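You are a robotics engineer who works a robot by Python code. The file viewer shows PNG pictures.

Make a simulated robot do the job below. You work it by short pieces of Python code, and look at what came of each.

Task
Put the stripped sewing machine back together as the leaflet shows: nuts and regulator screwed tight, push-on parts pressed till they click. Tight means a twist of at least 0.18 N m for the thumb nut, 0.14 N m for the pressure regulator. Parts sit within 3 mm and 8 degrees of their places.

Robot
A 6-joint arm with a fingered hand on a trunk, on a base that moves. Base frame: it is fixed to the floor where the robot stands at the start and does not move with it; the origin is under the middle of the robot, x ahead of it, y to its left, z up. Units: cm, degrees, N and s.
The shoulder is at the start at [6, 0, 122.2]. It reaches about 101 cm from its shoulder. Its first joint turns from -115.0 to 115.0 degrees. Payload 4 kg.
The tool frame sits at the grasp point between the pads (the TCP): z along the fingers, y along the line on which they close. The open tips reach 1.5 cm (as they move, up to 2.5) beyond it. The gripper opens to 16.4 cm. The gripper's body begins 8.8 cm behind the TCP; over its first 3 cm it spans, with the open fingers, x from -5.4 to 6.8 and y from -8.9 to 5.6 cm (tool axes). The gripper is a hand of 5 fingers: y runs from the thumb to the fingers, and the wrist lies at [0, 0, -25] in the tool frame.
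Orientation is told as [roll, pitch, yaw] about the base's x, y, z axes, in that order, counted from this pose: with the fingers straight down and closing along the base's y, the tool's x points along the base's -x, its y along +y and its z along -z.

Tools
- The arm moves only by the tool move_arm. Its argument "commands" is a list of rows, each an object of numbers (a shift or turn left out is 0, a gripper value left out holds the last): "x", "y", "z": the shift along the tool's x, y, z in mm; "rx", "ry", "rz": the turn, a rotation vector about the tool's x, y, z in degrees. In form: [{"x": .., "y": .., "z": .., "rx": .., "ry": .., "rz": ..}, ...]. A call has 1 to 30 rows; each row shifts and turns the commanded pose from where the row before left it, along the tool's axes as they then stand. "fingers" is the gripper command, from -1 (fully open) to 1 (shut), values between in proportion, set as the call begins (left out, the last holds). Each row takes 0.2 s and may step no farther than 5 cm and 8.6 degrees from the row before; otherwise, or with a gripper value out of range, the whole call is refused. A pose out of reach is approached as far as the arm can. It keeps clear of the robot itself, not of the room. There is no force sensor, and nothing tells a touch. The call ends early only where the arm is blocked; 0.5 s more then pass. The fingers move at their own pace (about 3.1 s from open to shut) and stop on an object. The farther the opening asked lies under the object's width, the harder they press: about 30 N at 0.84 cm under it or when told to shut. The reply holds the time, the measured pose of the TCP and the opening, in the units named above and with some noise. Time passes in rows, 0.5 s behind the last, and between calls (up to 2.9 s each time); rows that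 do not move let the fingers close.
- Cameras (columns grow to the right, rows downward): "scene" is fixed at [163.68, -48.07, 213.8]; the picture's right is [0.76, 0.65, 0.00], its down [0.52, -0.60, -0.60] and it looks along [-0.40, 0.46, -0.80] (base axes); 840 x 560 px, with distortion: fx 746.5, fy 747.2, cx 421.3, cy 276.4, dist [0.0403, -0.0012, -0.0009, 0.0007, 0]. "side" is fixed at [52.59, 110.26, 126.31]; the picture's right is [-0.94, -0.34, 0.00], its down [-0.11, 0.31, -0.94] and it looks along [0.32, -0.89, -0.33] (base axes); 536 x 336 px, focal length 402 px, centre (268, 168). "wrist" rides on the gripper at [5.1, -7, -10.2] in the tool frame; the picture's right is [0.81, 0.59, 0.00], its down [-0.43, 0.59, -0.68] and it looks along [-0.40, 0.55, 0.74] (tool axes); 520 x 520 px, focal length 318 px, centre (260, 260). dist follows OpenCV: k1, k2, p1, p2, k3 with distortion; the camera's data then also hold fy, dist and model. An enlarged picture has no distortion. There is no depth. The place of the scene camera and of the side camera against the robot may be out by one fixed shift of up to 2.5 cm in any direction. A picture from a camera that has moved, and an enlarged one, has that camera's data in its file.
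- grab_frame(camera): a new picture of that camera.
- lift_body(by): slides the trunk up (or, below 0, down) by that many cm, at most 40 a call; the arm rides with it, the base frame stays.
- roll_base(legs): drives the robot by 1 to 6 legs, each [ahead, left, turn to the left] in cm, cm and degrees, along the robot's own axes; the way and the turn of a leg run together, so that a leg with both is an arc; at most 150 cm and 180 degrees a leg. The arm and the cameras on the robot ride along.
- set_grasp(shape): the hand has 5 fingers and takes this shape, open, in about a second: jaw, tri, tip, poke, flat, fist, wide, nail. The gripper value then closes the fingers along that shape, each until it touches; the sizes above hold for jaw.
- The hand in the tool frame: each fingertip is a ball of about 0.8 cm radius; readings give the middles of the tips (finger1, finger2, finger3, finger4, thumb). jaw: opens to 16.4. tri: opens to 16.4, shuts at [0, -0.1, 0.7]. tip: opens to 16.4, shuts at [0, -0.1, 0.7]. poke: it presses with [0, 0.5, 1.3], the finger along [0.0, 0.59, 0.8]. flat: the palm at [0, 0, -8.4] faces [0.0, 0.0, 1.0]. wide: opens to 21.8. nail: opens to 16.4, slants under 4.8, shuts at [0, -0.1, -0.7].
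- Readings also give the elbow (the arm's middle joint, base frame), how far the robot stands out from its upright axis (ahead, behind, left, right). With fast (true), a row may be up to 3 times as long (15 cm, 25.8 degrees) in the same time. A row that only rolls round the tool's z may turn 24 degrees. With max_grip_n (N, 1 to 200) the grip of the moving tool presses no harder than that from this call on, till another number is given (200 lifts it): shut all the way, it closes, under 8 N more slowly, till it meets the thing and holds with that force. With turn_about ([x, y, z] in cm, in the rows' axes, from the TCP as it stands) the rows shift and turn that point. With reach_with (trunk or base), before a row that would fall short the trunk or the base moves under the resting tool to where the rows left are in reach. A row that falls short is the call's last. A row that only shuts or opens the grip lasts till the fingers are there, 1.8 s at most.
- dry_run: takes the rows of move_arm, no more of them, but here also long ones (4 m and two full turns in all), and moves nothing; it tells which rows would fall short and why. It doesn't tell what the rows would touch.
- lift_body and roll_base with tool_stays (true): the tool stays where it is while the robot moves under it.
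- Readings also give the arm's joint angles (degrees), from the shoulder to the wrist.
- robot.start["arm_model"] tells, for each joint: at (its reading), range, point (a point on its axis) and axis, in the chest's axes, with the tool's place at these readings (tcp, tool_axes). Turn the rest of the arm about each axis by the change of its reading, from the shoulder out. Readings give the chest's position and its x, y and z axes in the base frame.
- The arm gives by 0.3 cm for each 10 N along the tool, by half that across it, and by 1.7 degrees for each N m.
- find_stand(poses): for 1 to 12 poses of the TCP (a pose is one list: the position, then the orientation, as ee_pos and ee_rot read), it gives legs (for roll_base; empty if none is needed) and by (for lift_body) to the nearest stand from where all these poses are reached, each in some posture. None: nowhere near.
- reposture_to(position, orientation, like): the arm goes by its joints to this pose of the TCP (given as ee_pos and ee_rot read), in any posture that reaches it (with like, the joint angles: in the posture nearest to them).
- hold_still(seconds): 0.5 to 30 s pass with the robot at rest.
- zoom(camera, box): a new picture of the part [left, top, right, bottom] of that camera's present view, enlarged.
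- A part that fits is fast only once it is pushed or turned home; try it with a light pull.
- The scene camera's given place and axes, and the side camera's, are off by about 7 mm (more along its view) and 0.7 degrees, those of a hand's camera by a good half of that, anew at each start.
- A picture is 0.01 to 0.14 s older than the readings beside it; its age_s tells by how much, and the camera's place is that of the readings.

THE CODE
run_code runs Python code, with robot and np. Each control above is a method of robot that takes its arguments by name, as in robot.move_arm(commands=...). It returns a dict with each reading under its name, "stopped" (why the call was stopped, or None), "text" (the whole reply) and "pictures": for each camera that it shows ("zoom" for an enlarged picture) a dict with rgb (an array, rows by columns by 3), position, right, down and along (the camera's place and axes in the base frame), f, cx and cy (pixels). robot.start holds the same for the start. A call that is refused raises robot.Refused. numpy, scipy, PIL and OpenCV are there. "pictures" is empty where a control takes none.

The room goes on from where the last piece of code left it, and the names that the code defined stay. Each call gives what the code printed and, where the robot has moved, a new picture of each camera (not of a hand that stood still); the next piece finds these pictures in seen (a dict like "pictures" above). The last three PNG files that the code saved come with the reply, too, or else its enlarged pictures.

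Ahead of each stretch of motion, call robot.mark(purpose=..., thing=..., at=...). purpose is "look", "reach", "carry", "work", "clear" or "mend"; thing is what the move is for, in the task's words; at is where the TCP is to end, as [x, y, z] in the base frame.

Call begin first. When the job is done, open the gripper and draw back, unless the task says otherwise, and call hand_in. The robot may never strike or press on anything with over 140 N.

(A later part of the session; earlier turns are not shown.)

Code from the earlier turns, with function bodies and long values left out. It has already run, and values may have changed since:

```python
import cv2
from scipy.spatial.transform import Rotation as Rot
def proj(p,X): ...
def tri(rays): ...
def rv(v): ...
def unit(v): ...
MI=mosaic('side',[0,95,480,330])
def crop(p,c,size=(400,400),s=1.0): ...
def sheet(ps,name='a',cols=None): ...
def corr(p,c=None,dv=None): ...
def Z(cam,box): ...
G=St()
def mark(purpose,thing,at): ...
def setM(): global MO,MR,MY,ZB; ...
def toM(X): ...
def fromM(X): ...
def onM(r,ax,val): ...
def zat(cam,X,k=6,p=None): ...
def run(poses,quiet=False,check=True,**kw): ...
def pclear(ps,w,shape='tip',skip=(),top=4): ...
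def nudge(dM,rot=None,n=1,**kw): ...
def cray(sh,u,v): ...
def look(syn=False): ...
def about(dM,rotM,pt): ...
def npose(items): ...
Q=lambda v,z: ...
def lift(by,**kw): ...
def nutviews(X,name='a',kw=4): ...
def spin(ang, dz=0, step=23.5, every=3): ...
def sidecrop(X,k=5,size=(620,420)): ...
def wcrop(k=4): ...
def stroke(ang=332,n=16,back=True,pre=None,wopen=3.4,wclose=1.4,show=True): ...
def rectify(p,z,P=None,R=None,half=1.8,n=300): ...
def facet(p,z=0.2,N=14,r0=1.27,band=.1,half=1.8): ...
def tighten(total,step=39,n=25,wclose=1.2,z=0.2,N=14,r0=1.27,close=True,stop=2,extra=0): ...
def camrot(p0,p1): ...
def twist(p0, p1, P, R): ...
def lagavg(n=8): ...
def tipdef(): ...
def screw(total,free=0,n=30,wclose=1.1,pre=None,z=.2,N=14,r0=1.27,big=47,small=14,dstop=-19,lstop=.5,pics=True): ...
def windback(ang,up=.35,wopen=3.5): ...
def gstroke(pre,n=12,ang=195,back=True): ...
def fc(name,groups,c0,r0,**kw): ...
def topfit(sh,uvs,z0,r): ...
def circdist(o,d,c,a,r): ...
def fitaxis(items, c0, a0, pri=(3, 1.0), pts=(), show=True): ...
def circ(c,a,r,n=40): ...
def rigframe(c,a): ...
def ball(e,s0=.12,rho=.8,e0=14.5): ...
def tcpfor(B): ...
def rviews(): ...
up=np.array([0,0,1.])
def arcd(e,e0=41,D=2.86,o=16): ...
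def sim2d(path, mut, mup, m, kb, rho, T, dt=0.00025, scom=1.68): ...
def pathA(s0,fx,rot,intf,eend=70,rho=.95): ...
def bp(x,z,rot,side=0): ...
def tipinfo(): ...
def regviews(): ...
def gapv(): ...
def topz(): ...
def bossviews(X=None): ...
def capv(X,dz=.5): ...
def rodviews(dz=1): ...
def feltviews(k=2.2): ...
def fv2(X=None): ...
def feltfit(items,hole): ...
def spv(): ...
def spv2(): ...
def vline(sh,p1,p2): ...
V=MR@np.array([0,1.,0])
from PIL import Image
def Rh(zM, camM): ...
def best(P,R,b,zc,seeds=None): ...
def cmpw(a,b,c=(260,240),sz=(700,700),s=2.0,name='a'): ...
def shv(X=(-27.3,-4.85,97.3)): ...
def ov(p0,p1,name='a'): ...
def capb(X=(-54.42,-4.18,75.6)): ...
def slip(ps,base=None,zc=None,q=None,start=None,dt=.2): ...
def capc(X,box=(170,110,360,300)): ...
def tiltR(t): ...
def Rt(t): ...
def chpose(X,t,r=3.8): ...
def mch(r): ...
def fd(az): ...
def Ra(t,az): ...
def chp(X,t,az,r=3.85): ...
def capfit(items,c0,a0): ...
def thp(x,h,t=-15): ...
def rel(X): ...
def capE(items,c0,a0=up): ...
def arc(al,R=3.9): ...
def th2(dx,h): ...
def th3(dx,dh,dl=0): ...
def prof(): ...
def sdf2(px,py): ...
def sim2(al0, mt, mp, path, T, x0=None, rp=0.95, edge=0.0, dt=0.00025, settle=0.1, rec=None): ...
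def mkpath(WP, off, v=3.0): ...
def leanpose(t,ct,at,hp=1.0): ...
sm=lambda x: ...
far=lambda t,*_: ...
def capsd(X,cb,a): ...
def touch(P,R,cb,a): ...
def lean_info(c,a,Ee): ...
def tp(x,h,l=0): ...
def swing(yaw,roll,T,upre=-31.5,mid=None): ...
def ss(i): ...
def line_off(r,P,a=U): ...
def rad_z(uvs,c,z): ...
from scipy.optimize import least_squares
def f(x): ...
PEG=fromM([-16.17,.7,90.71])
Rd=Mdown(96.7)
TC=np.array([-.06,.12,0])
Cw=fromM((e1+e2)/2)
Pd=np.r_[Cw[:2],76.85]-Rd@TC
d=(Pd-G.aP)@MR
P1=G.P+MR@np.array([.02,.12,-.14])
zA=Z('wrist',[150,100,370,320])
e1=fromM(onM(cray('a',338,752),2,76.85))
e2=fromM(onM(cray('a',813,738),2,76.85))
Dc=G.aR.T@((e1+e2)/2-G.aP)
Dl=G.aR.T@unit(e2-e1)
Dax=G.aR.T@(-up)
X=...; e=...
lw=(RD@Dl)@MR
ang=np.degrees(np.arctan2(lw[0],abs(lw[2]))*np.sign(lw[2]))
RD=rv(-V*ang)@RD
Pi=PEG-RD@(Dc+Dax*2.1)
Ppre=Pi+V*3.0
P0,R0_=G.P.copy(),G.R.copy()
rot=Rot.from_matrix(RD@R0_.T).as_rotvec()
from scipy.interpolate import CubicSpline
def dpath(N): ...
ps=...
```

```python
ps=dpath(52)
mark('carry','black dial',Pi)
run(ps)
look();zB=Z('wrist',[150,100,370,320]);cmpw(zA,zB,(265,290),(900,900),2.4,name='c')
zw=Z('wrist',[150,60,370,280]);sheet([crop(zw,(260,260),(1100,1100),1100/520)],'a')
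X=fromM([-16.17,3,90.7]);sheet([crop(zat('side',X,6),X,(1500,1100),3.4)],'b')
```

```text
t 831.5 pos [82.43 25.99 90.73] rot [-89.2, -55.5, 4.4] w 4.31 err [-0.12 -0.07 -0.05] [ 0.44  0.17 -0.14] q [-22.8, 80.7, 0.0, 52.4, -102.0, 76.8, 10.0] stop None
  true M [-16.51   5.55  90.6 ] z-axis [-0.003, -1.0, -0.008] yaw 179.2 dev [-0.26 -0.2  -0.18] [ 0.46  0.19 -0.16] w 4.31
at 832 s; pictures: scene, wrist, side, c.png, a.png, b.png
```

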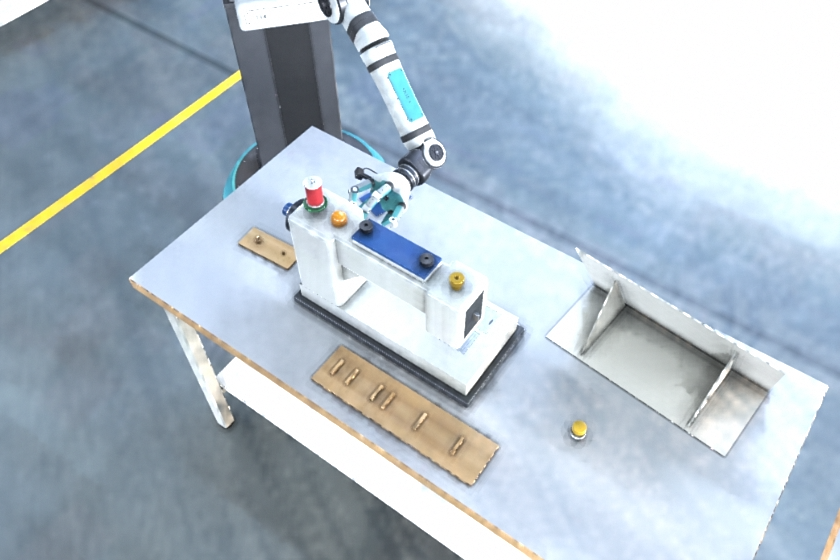

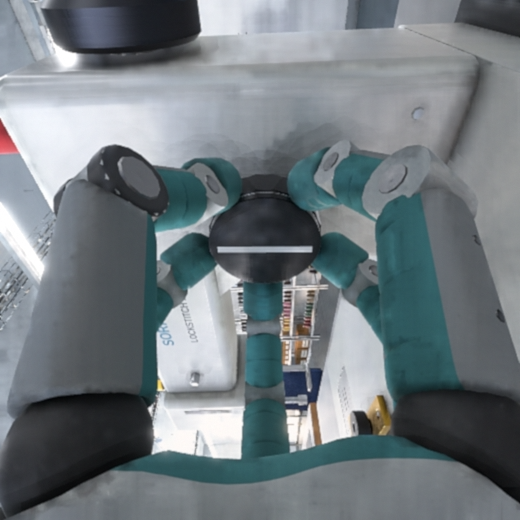

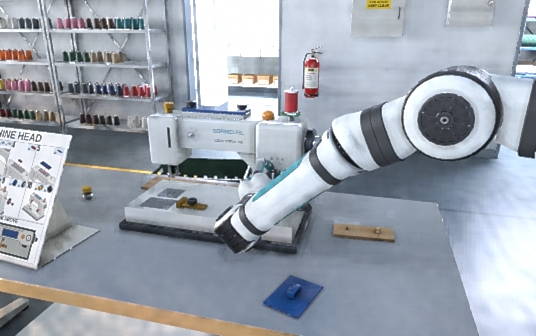

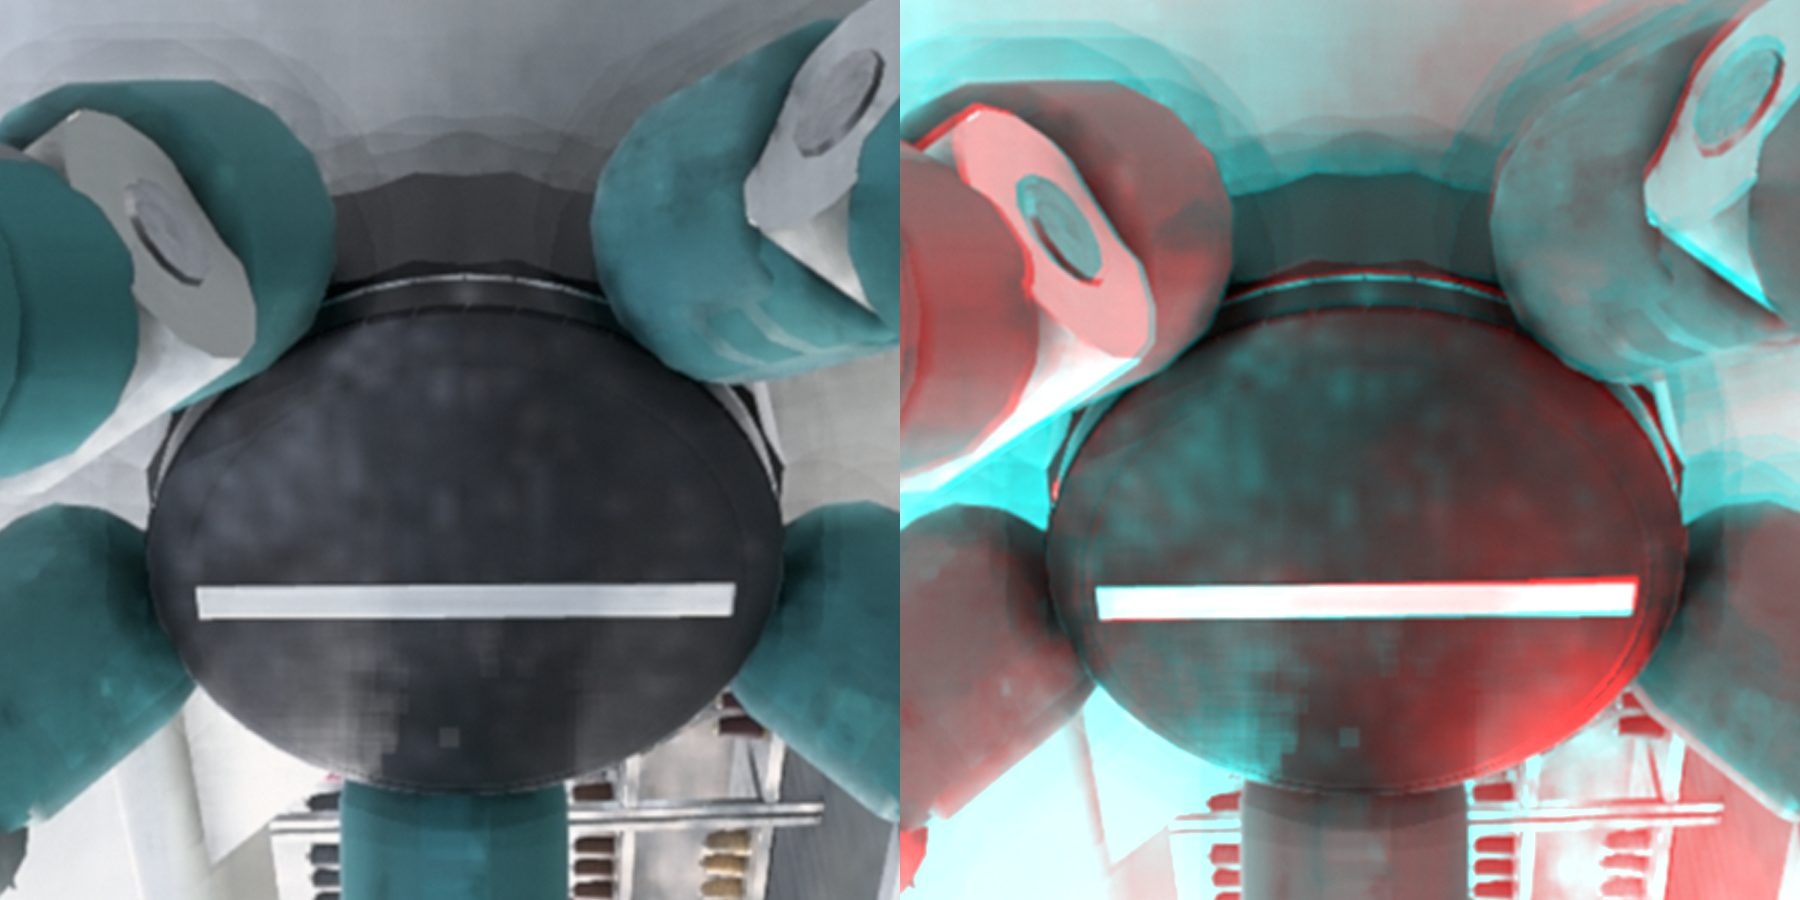

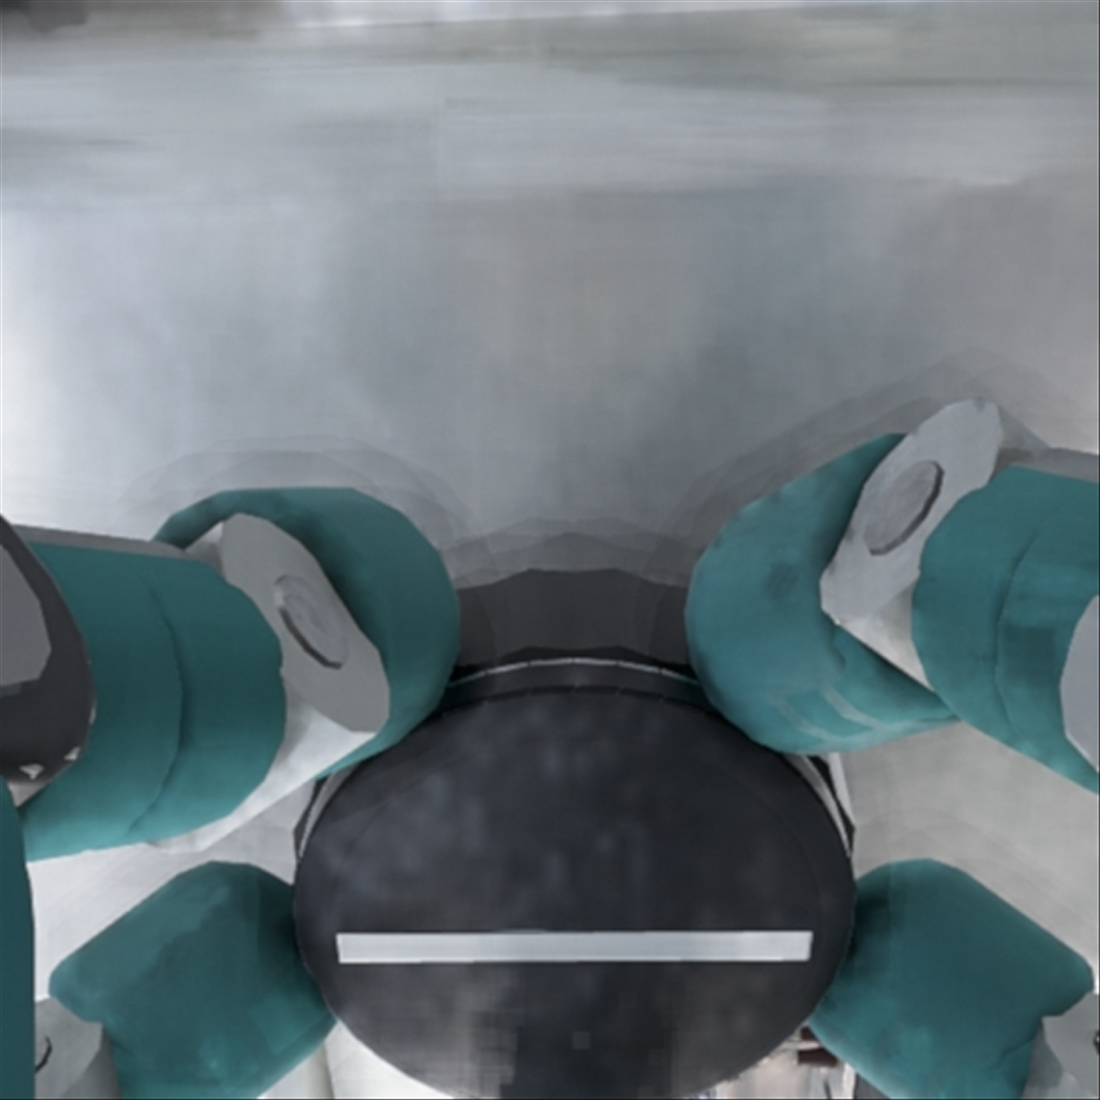

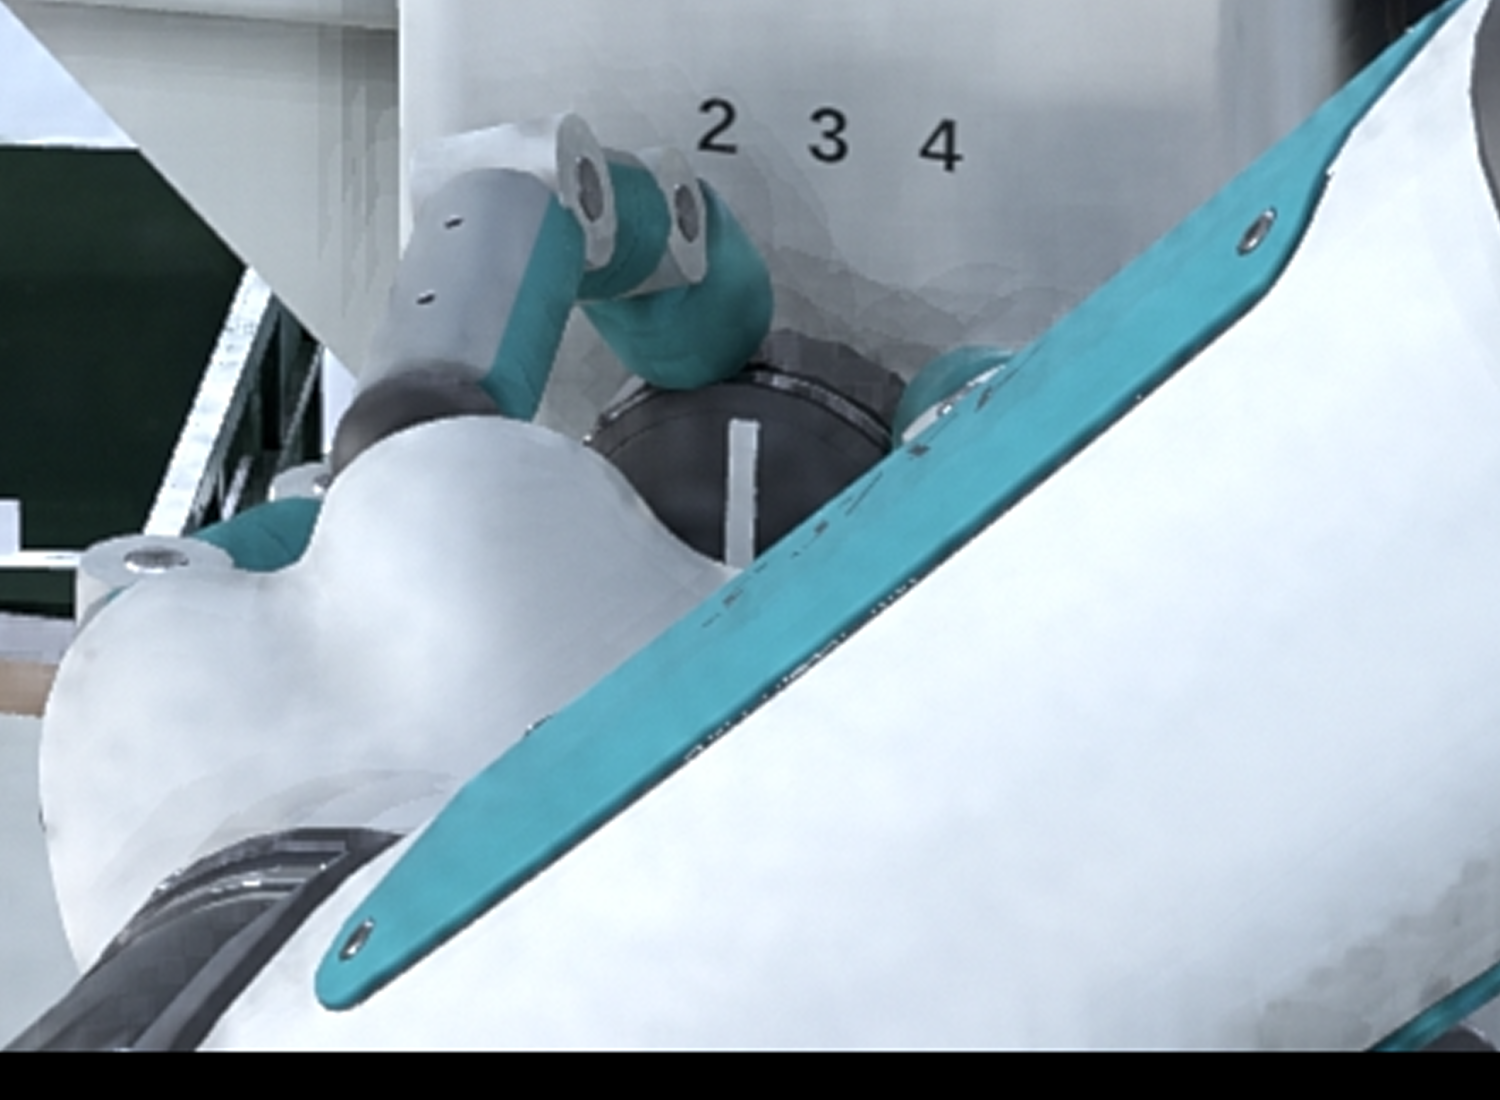

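```python
top=onM(cray('b',744,420),1,5.6);low=onM(cray('b',740,560),1,5.6);print(top,low,np.degrees(np.arctan2(top[0]-low[0],top[2]-low[2])))
e1=cray('a',337,948);e2=cray('a',811,946)
def ont(r,zt): 
    o=G.aR.T@(r[0]-G.aP);d=G.aR.T@r[1];return o+d*(zt-o[2])/d[2]
t1,t2=ont(e1,-.05),ont(e2,-.05);print(t1,t2,np.linalg.norm(t2-t1),toM(G.aP+G.aR@t1),toM(G.aP+G.aR@t2))
print(type(G.sideFree),len(G.sideFree))
sf=G.sideFree[1];print(sf['rgb'].shape)
sheet([crop(sf,(268,168),(1700,1070),3.17)],'c')
sheet([crop(Z('wrist',[375,70,462,157]),(260,260),(800,800),800/520),crop(Z('wrist',[150,310,250,410]),(260,260),(800,800),800/520)],'d',2)
```

```text
[-16.36   5.6   92.43] [-16.32   5.6   90.69] -1.1385822108095889
[-1.63 -1.07 -0.05] [ 1.62  1.32 -0.05] 4.027520202046886 [-16.47   5.58  92.55] [-16.34   5.61  88.52]
<class 'list'> 6
(336, 536, 3)
at 832 s; pictures: c.png, d.png
```

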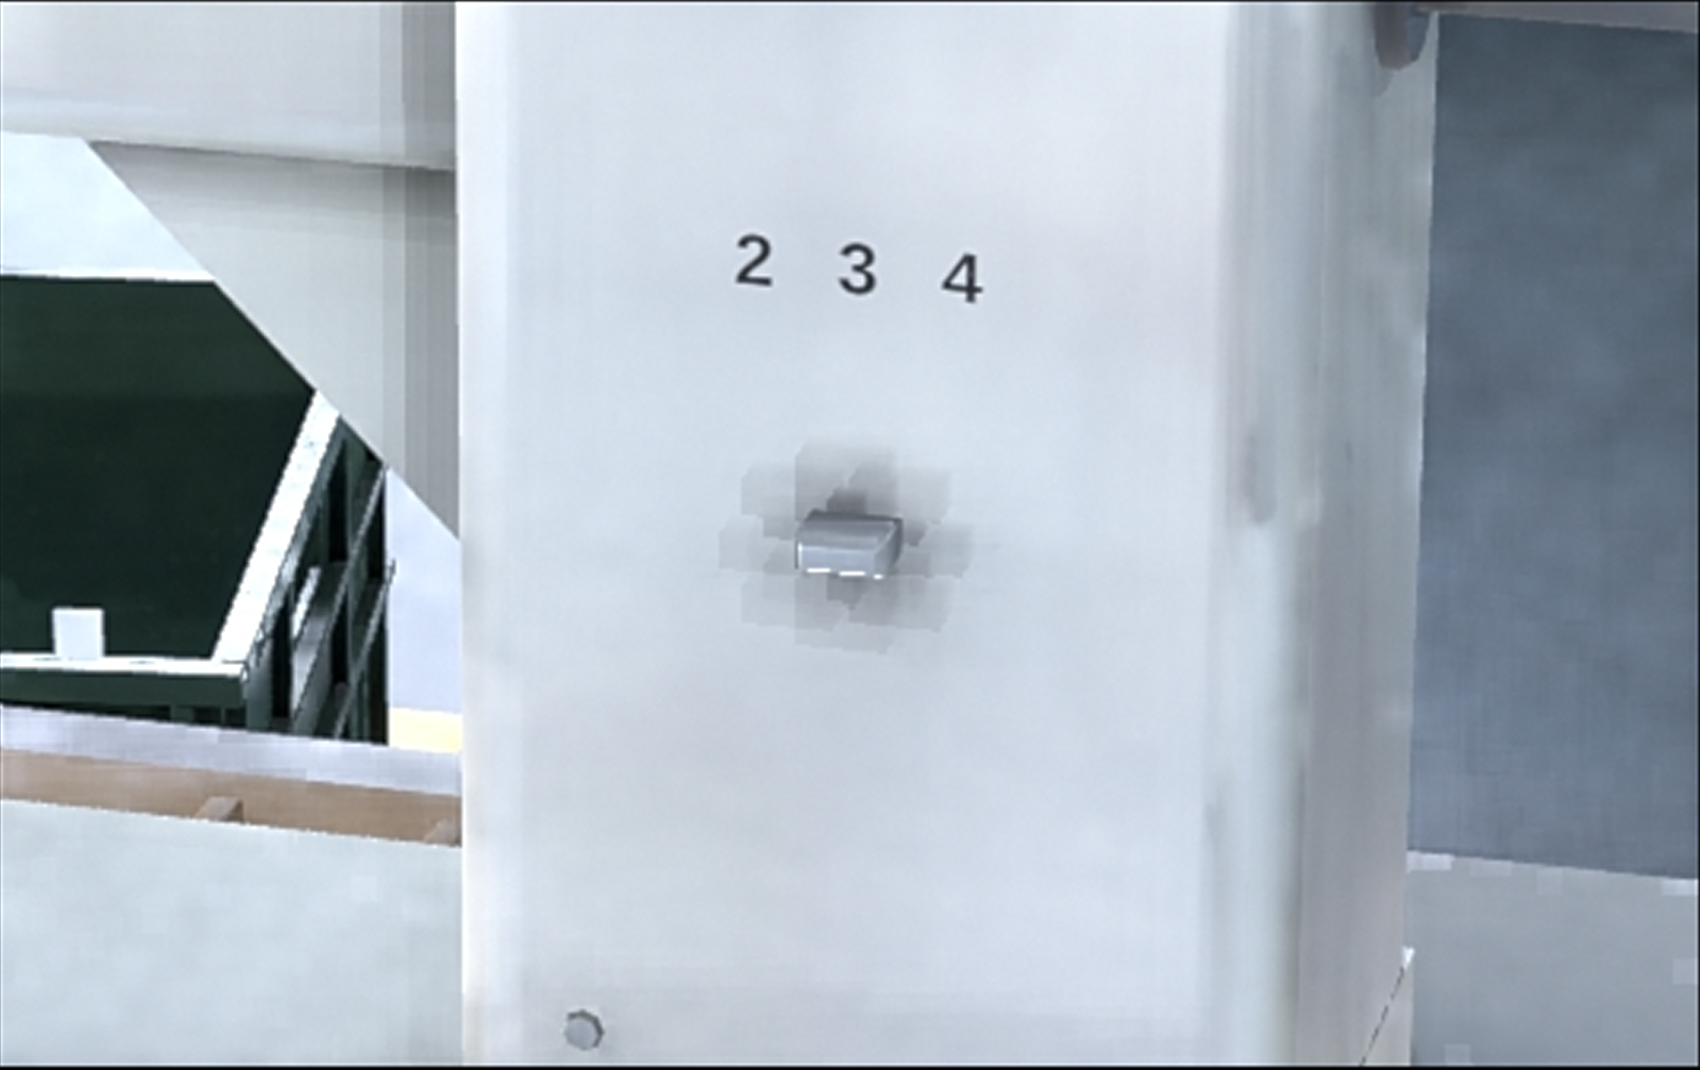

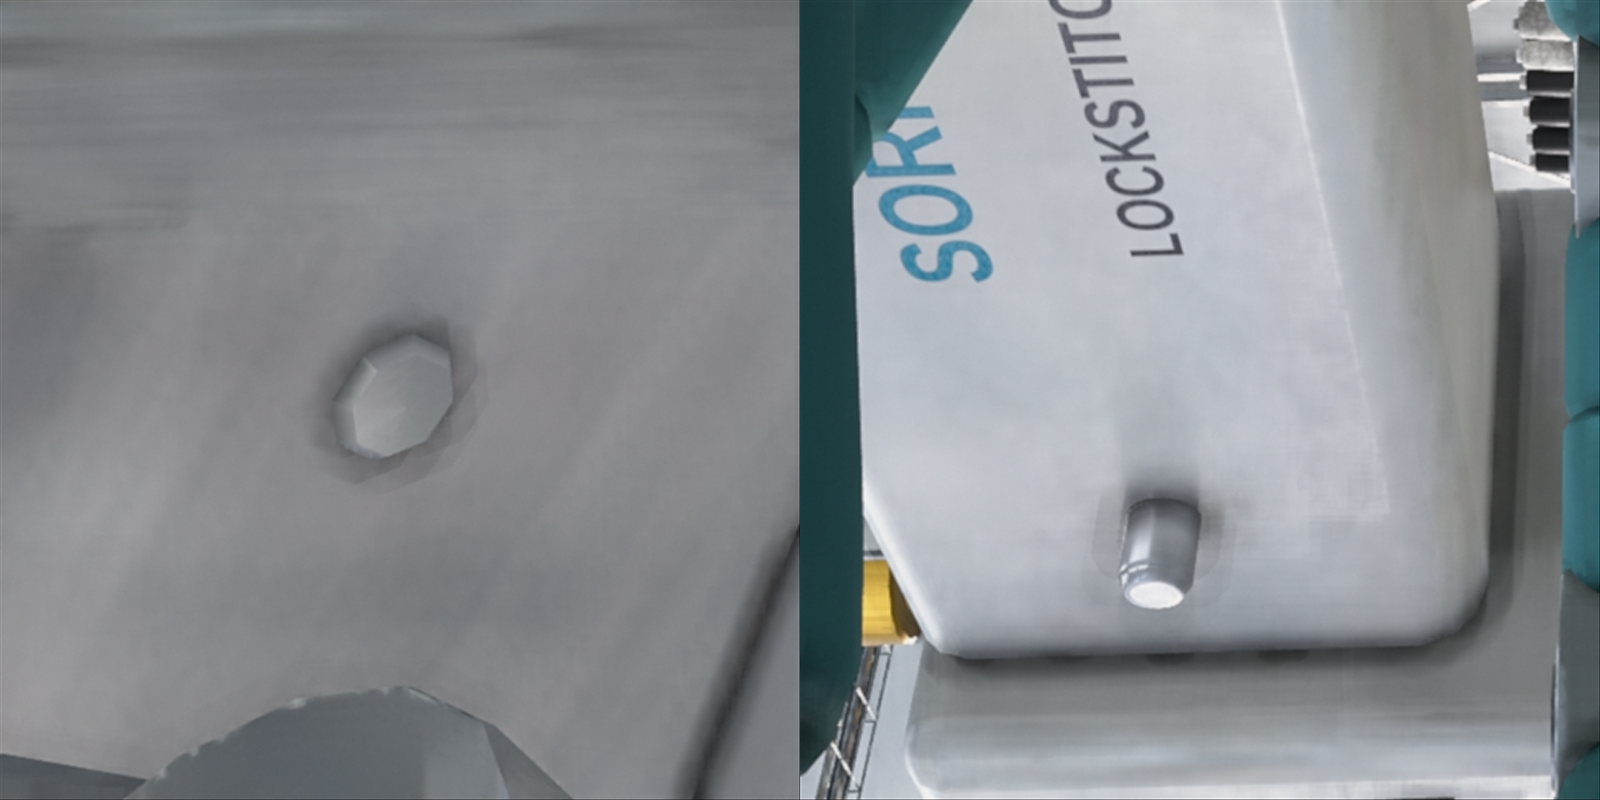

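```python
L=onM(cray('c',583,1031),1,.8);print('left screw',L,'3:',onM(cray('c',858,269),1,.7),'2',onM(cray('c',754,260),1,.7),'4',onM(cray('c',963,279),1,.7),'peg TL/TR',onM(cray('c',812,511),1,.7),onM(cray('c',902,519),1,.7))
for v in (.7,.8,.9,1.0): print('wrist screw',v,onM(cray('d',397,402),1,v))
for v in (.2,.3,.4): print('wrist stud tip',v,onM(cray('d',1157,595),1,v))
import glob,os
fs=sorted(glob.glob('*.png'),key=os.path.getmtime);print(len(fs),fs[-12:])
SR=fromM([-19.6,.8,L[2]]);cand=[]
def scan(o,name,depth=0):
    if isinstance(o,dict) and 'rgb' in o and 'along' in o:
        if o.get('cam')=='side':
            uv=proj(o if o.get('corr') else corr(o),SR);h,w=o['rgb'].shape[:2]
            if 5<uv[0]<w-5 and 5<uv[1]<h-5: cand.append((name,o,uv))
    elif isinstance(o,(list,tuple)) and depth<3 and len(o)<50:
        for i,x in enumerate(o): scan(x,name+'[%d]'%i,depth+1)
for k,v_ in list(vars(G).items())+list(globals().items()): scan(v_,k)
print([(n,round(o['f']),uv.round(0)) for n,o,uv in cand])
```

```text
left screw [-12.49   0.8   83.21] 3: [-16.15   0.7   94.3 ] 2 [-14.77   0.7   94.3 ] 4 [-17.54   0.7   94.29] peg TL/TR [-15.57   0.7   90.93] [-16.78   0.7   90.93]
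wrist screw 0.7 [-20.07   0.7   83.32]
wrist screw 0.8 [-20.1    0.8   83.37]
wrist screw 0.9 [-20.14   0.9   83.41]
wrist screw 1.0 [-20.17   1.    83.46]
wrist stud tip 0.2 [ 6.43  0.2  98.15]
wrist stud tip 0.3 [ 6.23  0.3  98.11]
wrist stud tip 0.4 [ 6.02  0.4  98.06]
8 ['s1.png', 's2.png', 'leaf2.png', 'leaf.png', 'a.png', 'b.png', 'c.png', 'd.png']
Traceback (most recent call last):
  File "code464", line 13, in scan
    for i,x in enumerate(o): scan(x,name+'[%d]'%i,depth+1)
                             ~~~~^^^^^^^^^^^^^^^^^^^^^^^^^
  File "code464", line 10, in scan
    uv=proj(o if o.get('corr') else corr(o),SR);h,w=o['rgb'].shape[:2]
                                    ~~~~^^^
  File "code11", line 14, in corr
    R=camR(p);o=dict(p);pos=np.array(p['position'])+R@c[:3];R=R@rv(c[3:])
  File "code11", line 11, in camR
    def camR(p): return np.stack([p['right'],p['down'],p['along']],1)
                        ~~~~~~~~^^^^^^^^^^^^^^^^^^^^^^^^^^^^^^^^^^^^^
<run_path>.BrokenOff: this piece has run for an hour
at 832 s; pictures: none, as the robot has not moved
```

```python
found=[];seen_ids=set()
for n,o,uv in cand[:400]:
    if id(o) not in seen_ids: seen_ids.add(id(o));found.append((n,o,uv))
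del cand
import gc,datetime;gc.collect();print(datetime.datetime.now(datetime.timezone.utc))
print([(n[:30],round(o['f']),uv.round(0)) for n,o,uv in found])
```

```text
Python died in this piece (out of memory, or a crash in a library). The names are as they were before it; the robot is as its last call left it.
at 832 s; pictures: none, as the robot has not moved
```

```python
try:
    cand.clear()
except NameError:
    print('no cand')
```

```text
at 832 s; pictures: none, as the robot has not moved
```

```python
del cand
gc.collect() if 'gc' in globals() else None
print(toM(G.P),G.r['time'])
def find_side(X):
    res=[];ids=set();st=[(k,v_,0) for k,v_ in list(vars(G).items())+[(k,v_) for k,v_ in list(globals().items()) if not k.startswith('_')]]
    for _ in range(5000):
        if not st: break
        name,o,dp=st.pop()
        if id(o) in ids: continue
        ids.add(id(o))
        if isinstance(o,dict) and 'rgb' in o and 'along' in o:
            if o.get('cam')=='side':
                uv=proj(o if o.get('corr') else corr(o),X);h,w=o['rgb'].shape[:2]
                if 5<uv[0]<w-5 and 5<uv[1]<h-5: res.append((name,o,uv))
        elif isinstance(o,(list,tuple)) and dp<2 and len(o)<12:
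            st+=[(name+'[%d]'%i,x,dp+1) for i,x in enumerate(o)]
    return res
SR=fromM([-19.85,.8,83.21]);fnd=find_side(SR)
print([(n[:30],round(o['f']),uv.round(0)) for n,o,uv in fnd])
fnd=sorted(fnd,key=lambda t:-t[1]['f'])[:6]
sheet([crop(o,uv,(600,450),7000/o['f']) for n,o,uv in fnd],'e',3)
```

```text
[-16.25   5.74  90.78] 831.5
[('si2', 402, array([291., 202.])), ('si1', 402, array([291., 202.])), ('si_', 402, array([291., 202.])), ('sic', 402, array([291., 202.])), ('MI', 2410, array([1745.,  643.])), ('si', 402, array([291., 202.]))]
at 832 s; pictures: e.png
```

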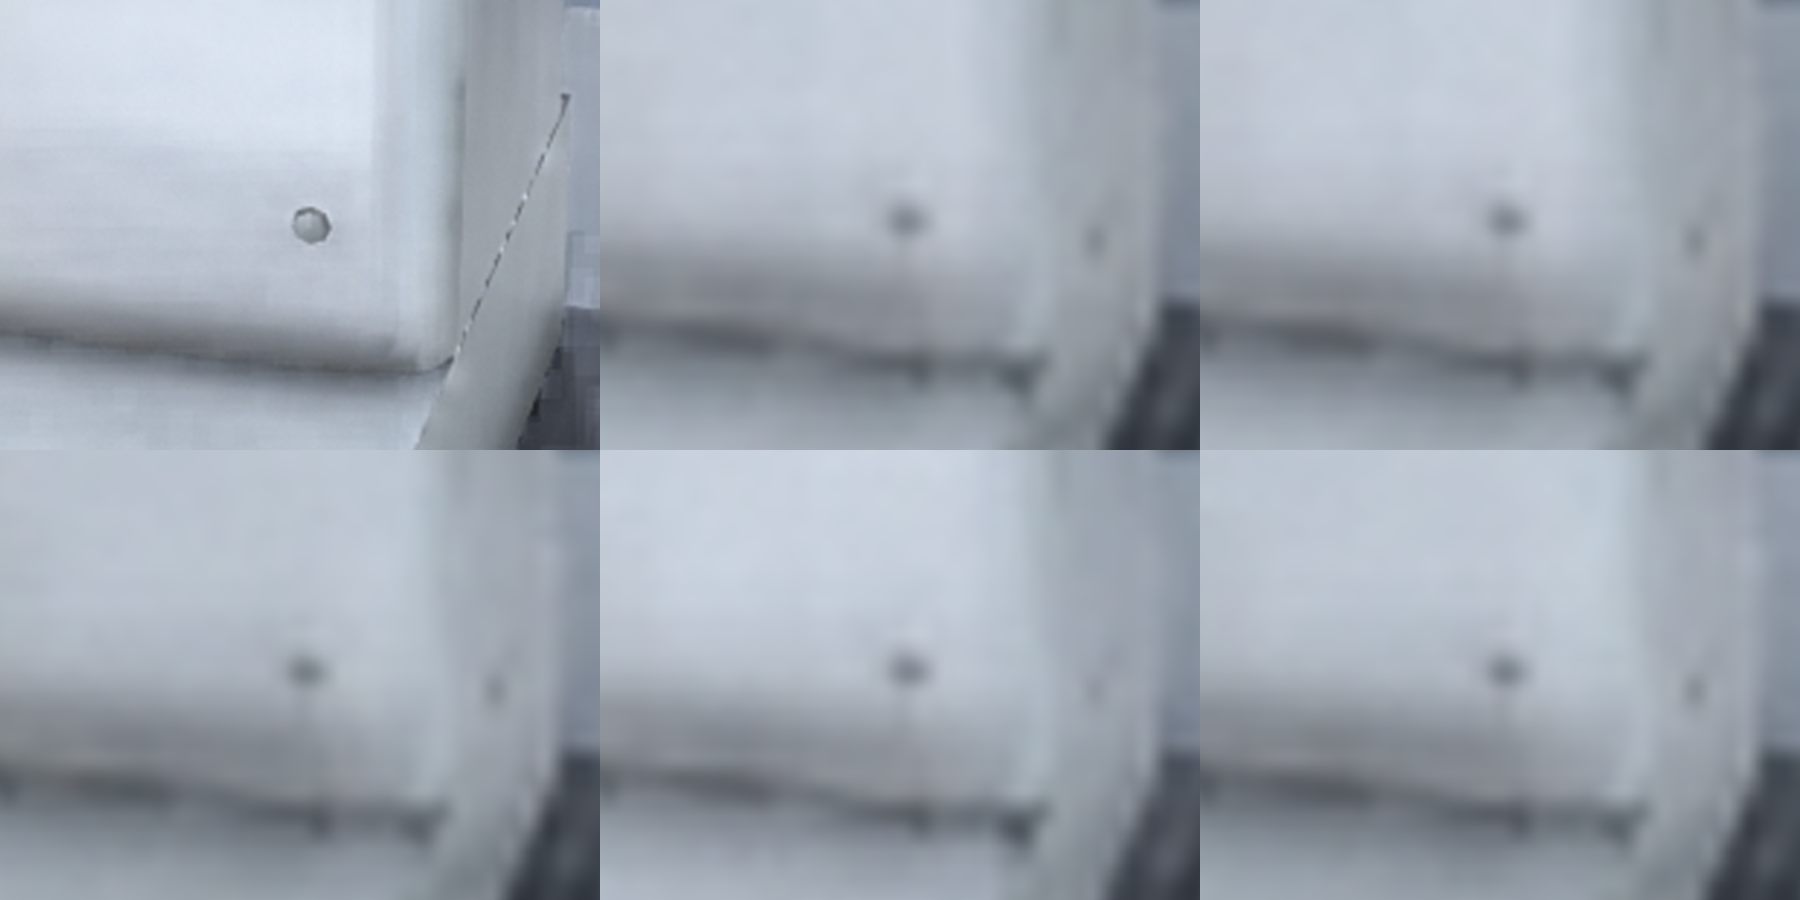

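```python
Sg=fromM(onM(cray('e',310,226),1,.8));print('screw side',toM(Sg))
s0=G.sideFree[0];Xs=fromM([6.96,.3,98.33]);sheet([crop(s0,proj(corr(s0),Xs),(700,600),6),crop(MI,proj(MI if MI.get('corr') else corr(MI),PEG),(700,600),6)],'f',2)
rl=cray('b',744,420);Lw=G.aP+G.aR@t1;rs=cray('d',396,400)
def perp(r,X): v=X-r[0];return v-r[1]*(v@r[1])
s=least_squares(lambda d:np.r_[perp(rl,Lw+d),perp((rs[0]+d,rs[1]),Sg)],np.zeros(3));print('delta',s.x@MR,'res',s.fun.round(3))
Dcen=G.aP+G.aR@((t1+t2)/2+[0,0,2.1]);print('dial base centre',toM(Dcen),'corrected',toM(Dcen+s.x))
```

```text
screw side [-20.     0.8   83.21]
delta [ 0.05  0.21 -0.05] res [-0.01  0.   -0.01 -0.01  0.   -0.01]
dial base centre [-16.41   3.5   90.52] corrected [-16.36   3.71  90.46]
at 832 s; pictures: f.png
```

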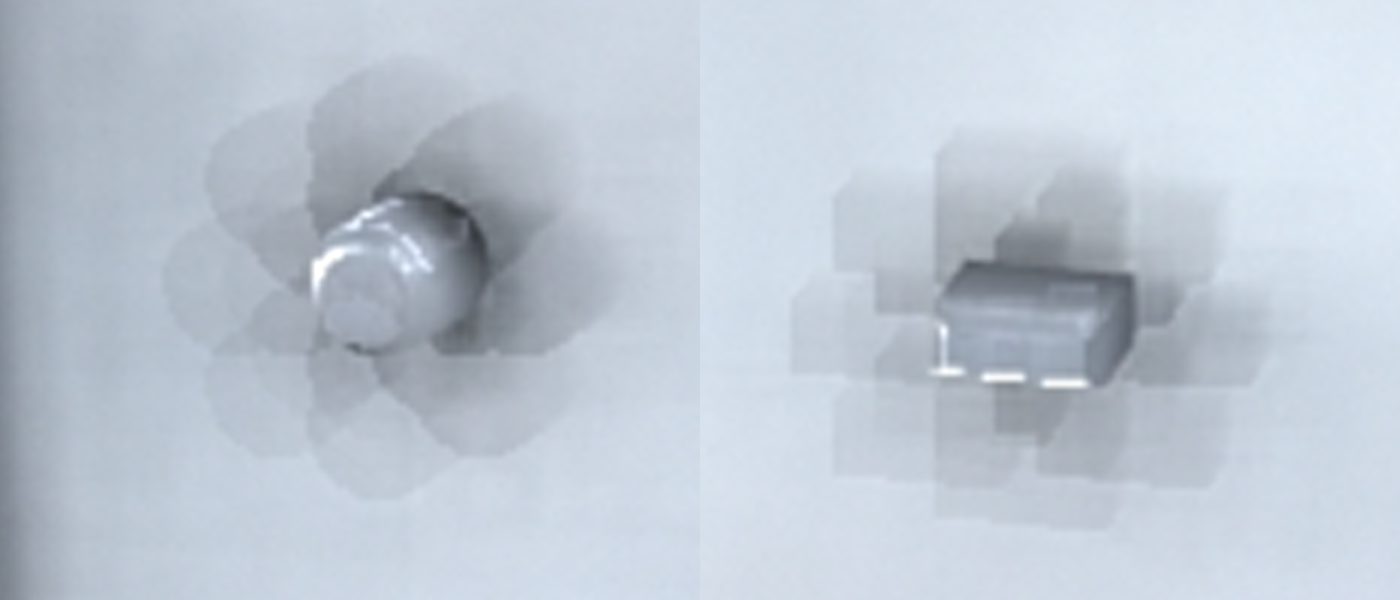

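```python
pt=Dcen+(G.P-G.aP)
P1,R1=about([.19,-1.65,.23],[-.35,1.4,.1],pt)
Pm=G.P+(P1-G.P)*.55+MR@np.array([.05,0,.06])
mark('work','black dial',Pi)
run([(Pm,R1),(P1*.9+Pm*.1,R1),(P1,R1)])
def dview():
    look();zw=Z('wrist',[190,180,340,330]);zs=Z('wrist',[400,80,500,180])
    sheet([crop(zw,(260,260),(900,900),900/520),crop(zs,(260,260),(900,900),900/520)],'a',2)
    X=fromM([-16.17,3,91.7]);sheet([crop(zat('side',X,6),X,(1300,1000),6)],'b')
dview()
```

```text
t 832.7 pos [82.92 24.56 91.15] rot [-89.9, -53.9, 5.1] w 4.31 err [0.03 0.13 0.15] [ 0.38  0.37 -0.13] q [-21.6, 81.9, 0.0, 49.5, -102.7, 76.0, 7.0] stop None
  true M [-16.27   4.03  91.09] z-axis [-0.004, -1.0, -0.0] yaw 179.8 dev [-0.21 -0.06  0.09] [ 0.37  0.41 -0.31] w 4.31
at 833 s; pictures: scene, wrist, side, a.png, b.png
```

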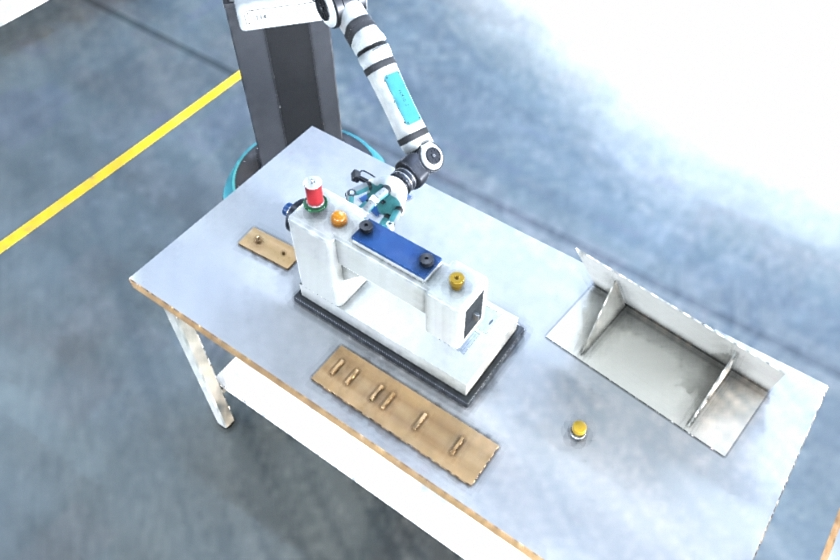

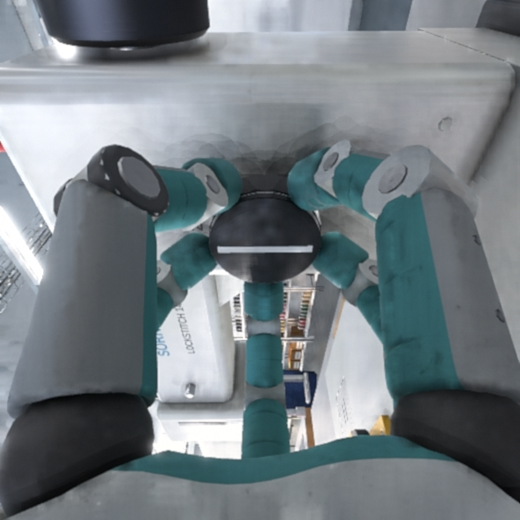

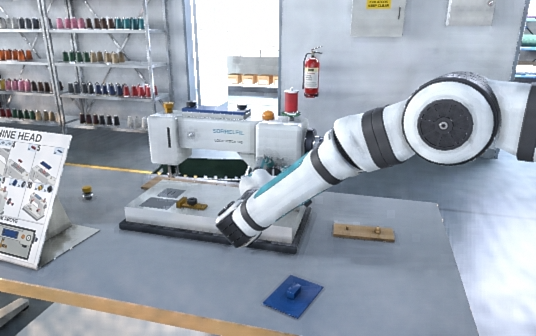

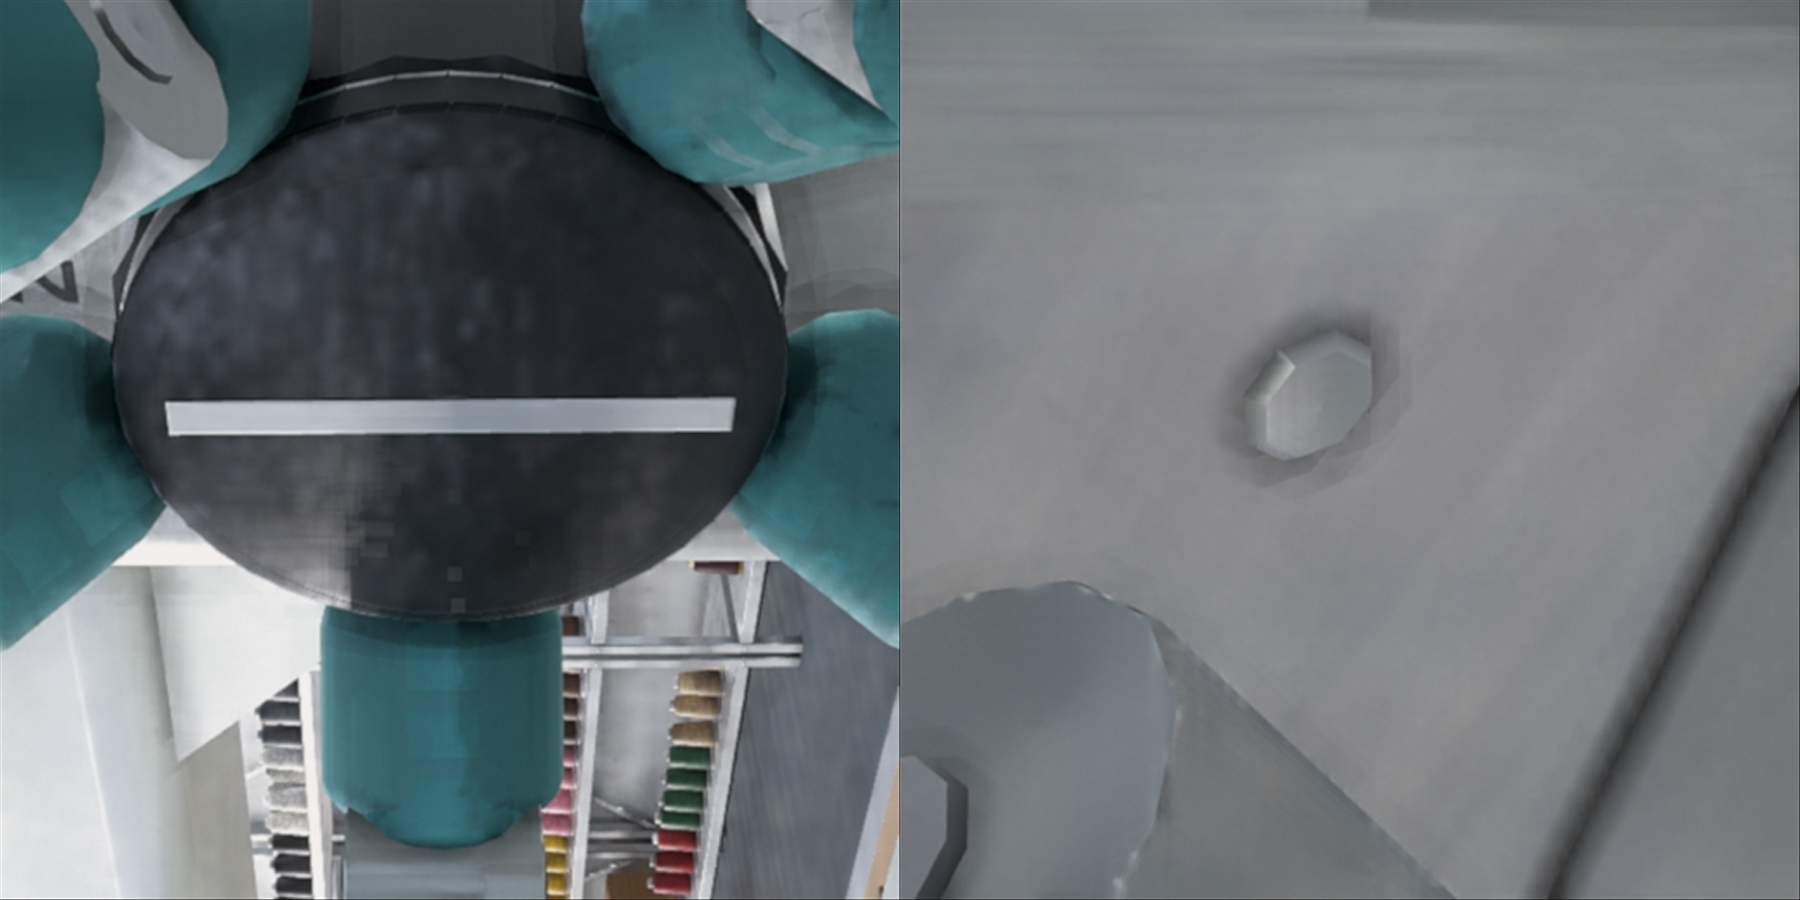

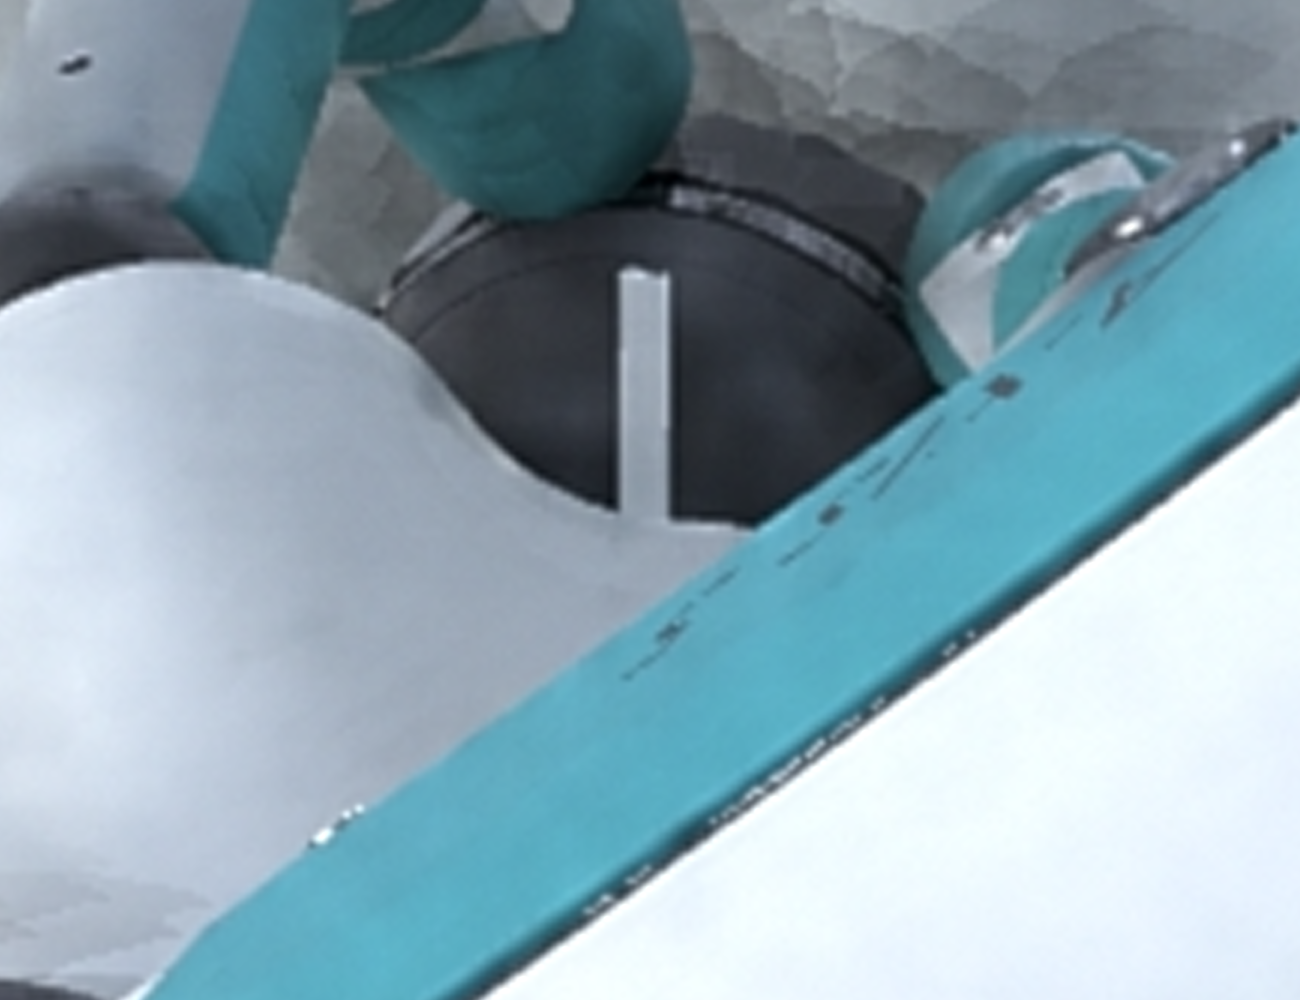

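```python
def dsolve(uvL,uvS,uv1=(168,419),uv2=(734,414),extra=None):
    global t1,t2
    t1,t2=ont(cray('a',*uv1),-.05),ont(cray('a',*uv2),-.05)
    rl=cray('b',*uvL);Lw=G.aP+G.aR@t1;rs=cray('a',*uvS)
    s=least_squares(lambda d:np.r_[perp(rl,Lw+d),perp((rs[0]+d,rs[1]),Sg)],np.zeros(3));print('delta',s.x@MR,'res',np.abs(s.fun).max().round(3),'len',np.linalg.norm(t2-t1).round(2))
    D=G.aP+G.aR@((t1+t2)/2+[0,0,2.1])+s.x;l=(G.aR@(t1-t2))@MR;print('dial base',toM(D),'roll %.1f'%np.degrees(np.arctan2(l[0],l[2])),'to peg',(fromM([-16.17,.7,90.69])-D)@MR)
    return D,s.x
D,dl=dsolve((645,269),(1312,398))
print('2 in wrist',onM((cray('a',76,300)[0]+dl,cray('a',76,300)[1]),1,.7),'side',onM(cray('c',737,283),1,.7))
```

```text
delta [ 0.07  0.28 -0.09] res 0.007 len 4.01
dial base [-16.1    2.26  90.92] roll 0.2 to peg [-0.07 -1.56 -0.23]
2 in wrist [-14.37   0.7   94.26] side [-14.55   0.7   93.97]
at 833 s; pictures: none, as the robot has not moved
```

```python
def wallmap(p,delta,ur,zr,v=.7,res=100):
    q=dict(p if p.get('corr') else corr(p));q['position']=q['position']+delta
    uu,zz=np.meshgrid(np.arange(ur[1],ur[0],-1/res),np.arange(zr[1],zr[0],-1/res))
    X=fromM(np.c_[uu.ravel(),np.full(uu.size,v),zz.ravel()]);uv=proj(q,X).astype(np.float32).reshape(*uu.shape,2)
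    return cv2.remap(p['rgb'],uv[...,0],uv[...,1],cv2.INTER_CUBIC)
zw2=Z('wrist',[150,170,240,260])
A=wallmap(zw2,dl,(-18.5,-13.5),(92.5,96),res=170);B=wallmap(G.sideFree[1],np.zeros(3),(-18.5,-13.5),(92.5,96),res=170)
ga,gb=A.mean(2),B.mean(2);C=np.dstack([ga*1.4,gb,gb]).clip(0,255).astype(np.uint8)
Image.fromarray(np.hstack([A,C])).save('c.png')
```

```text
at 833 s; pictures: c.png
```

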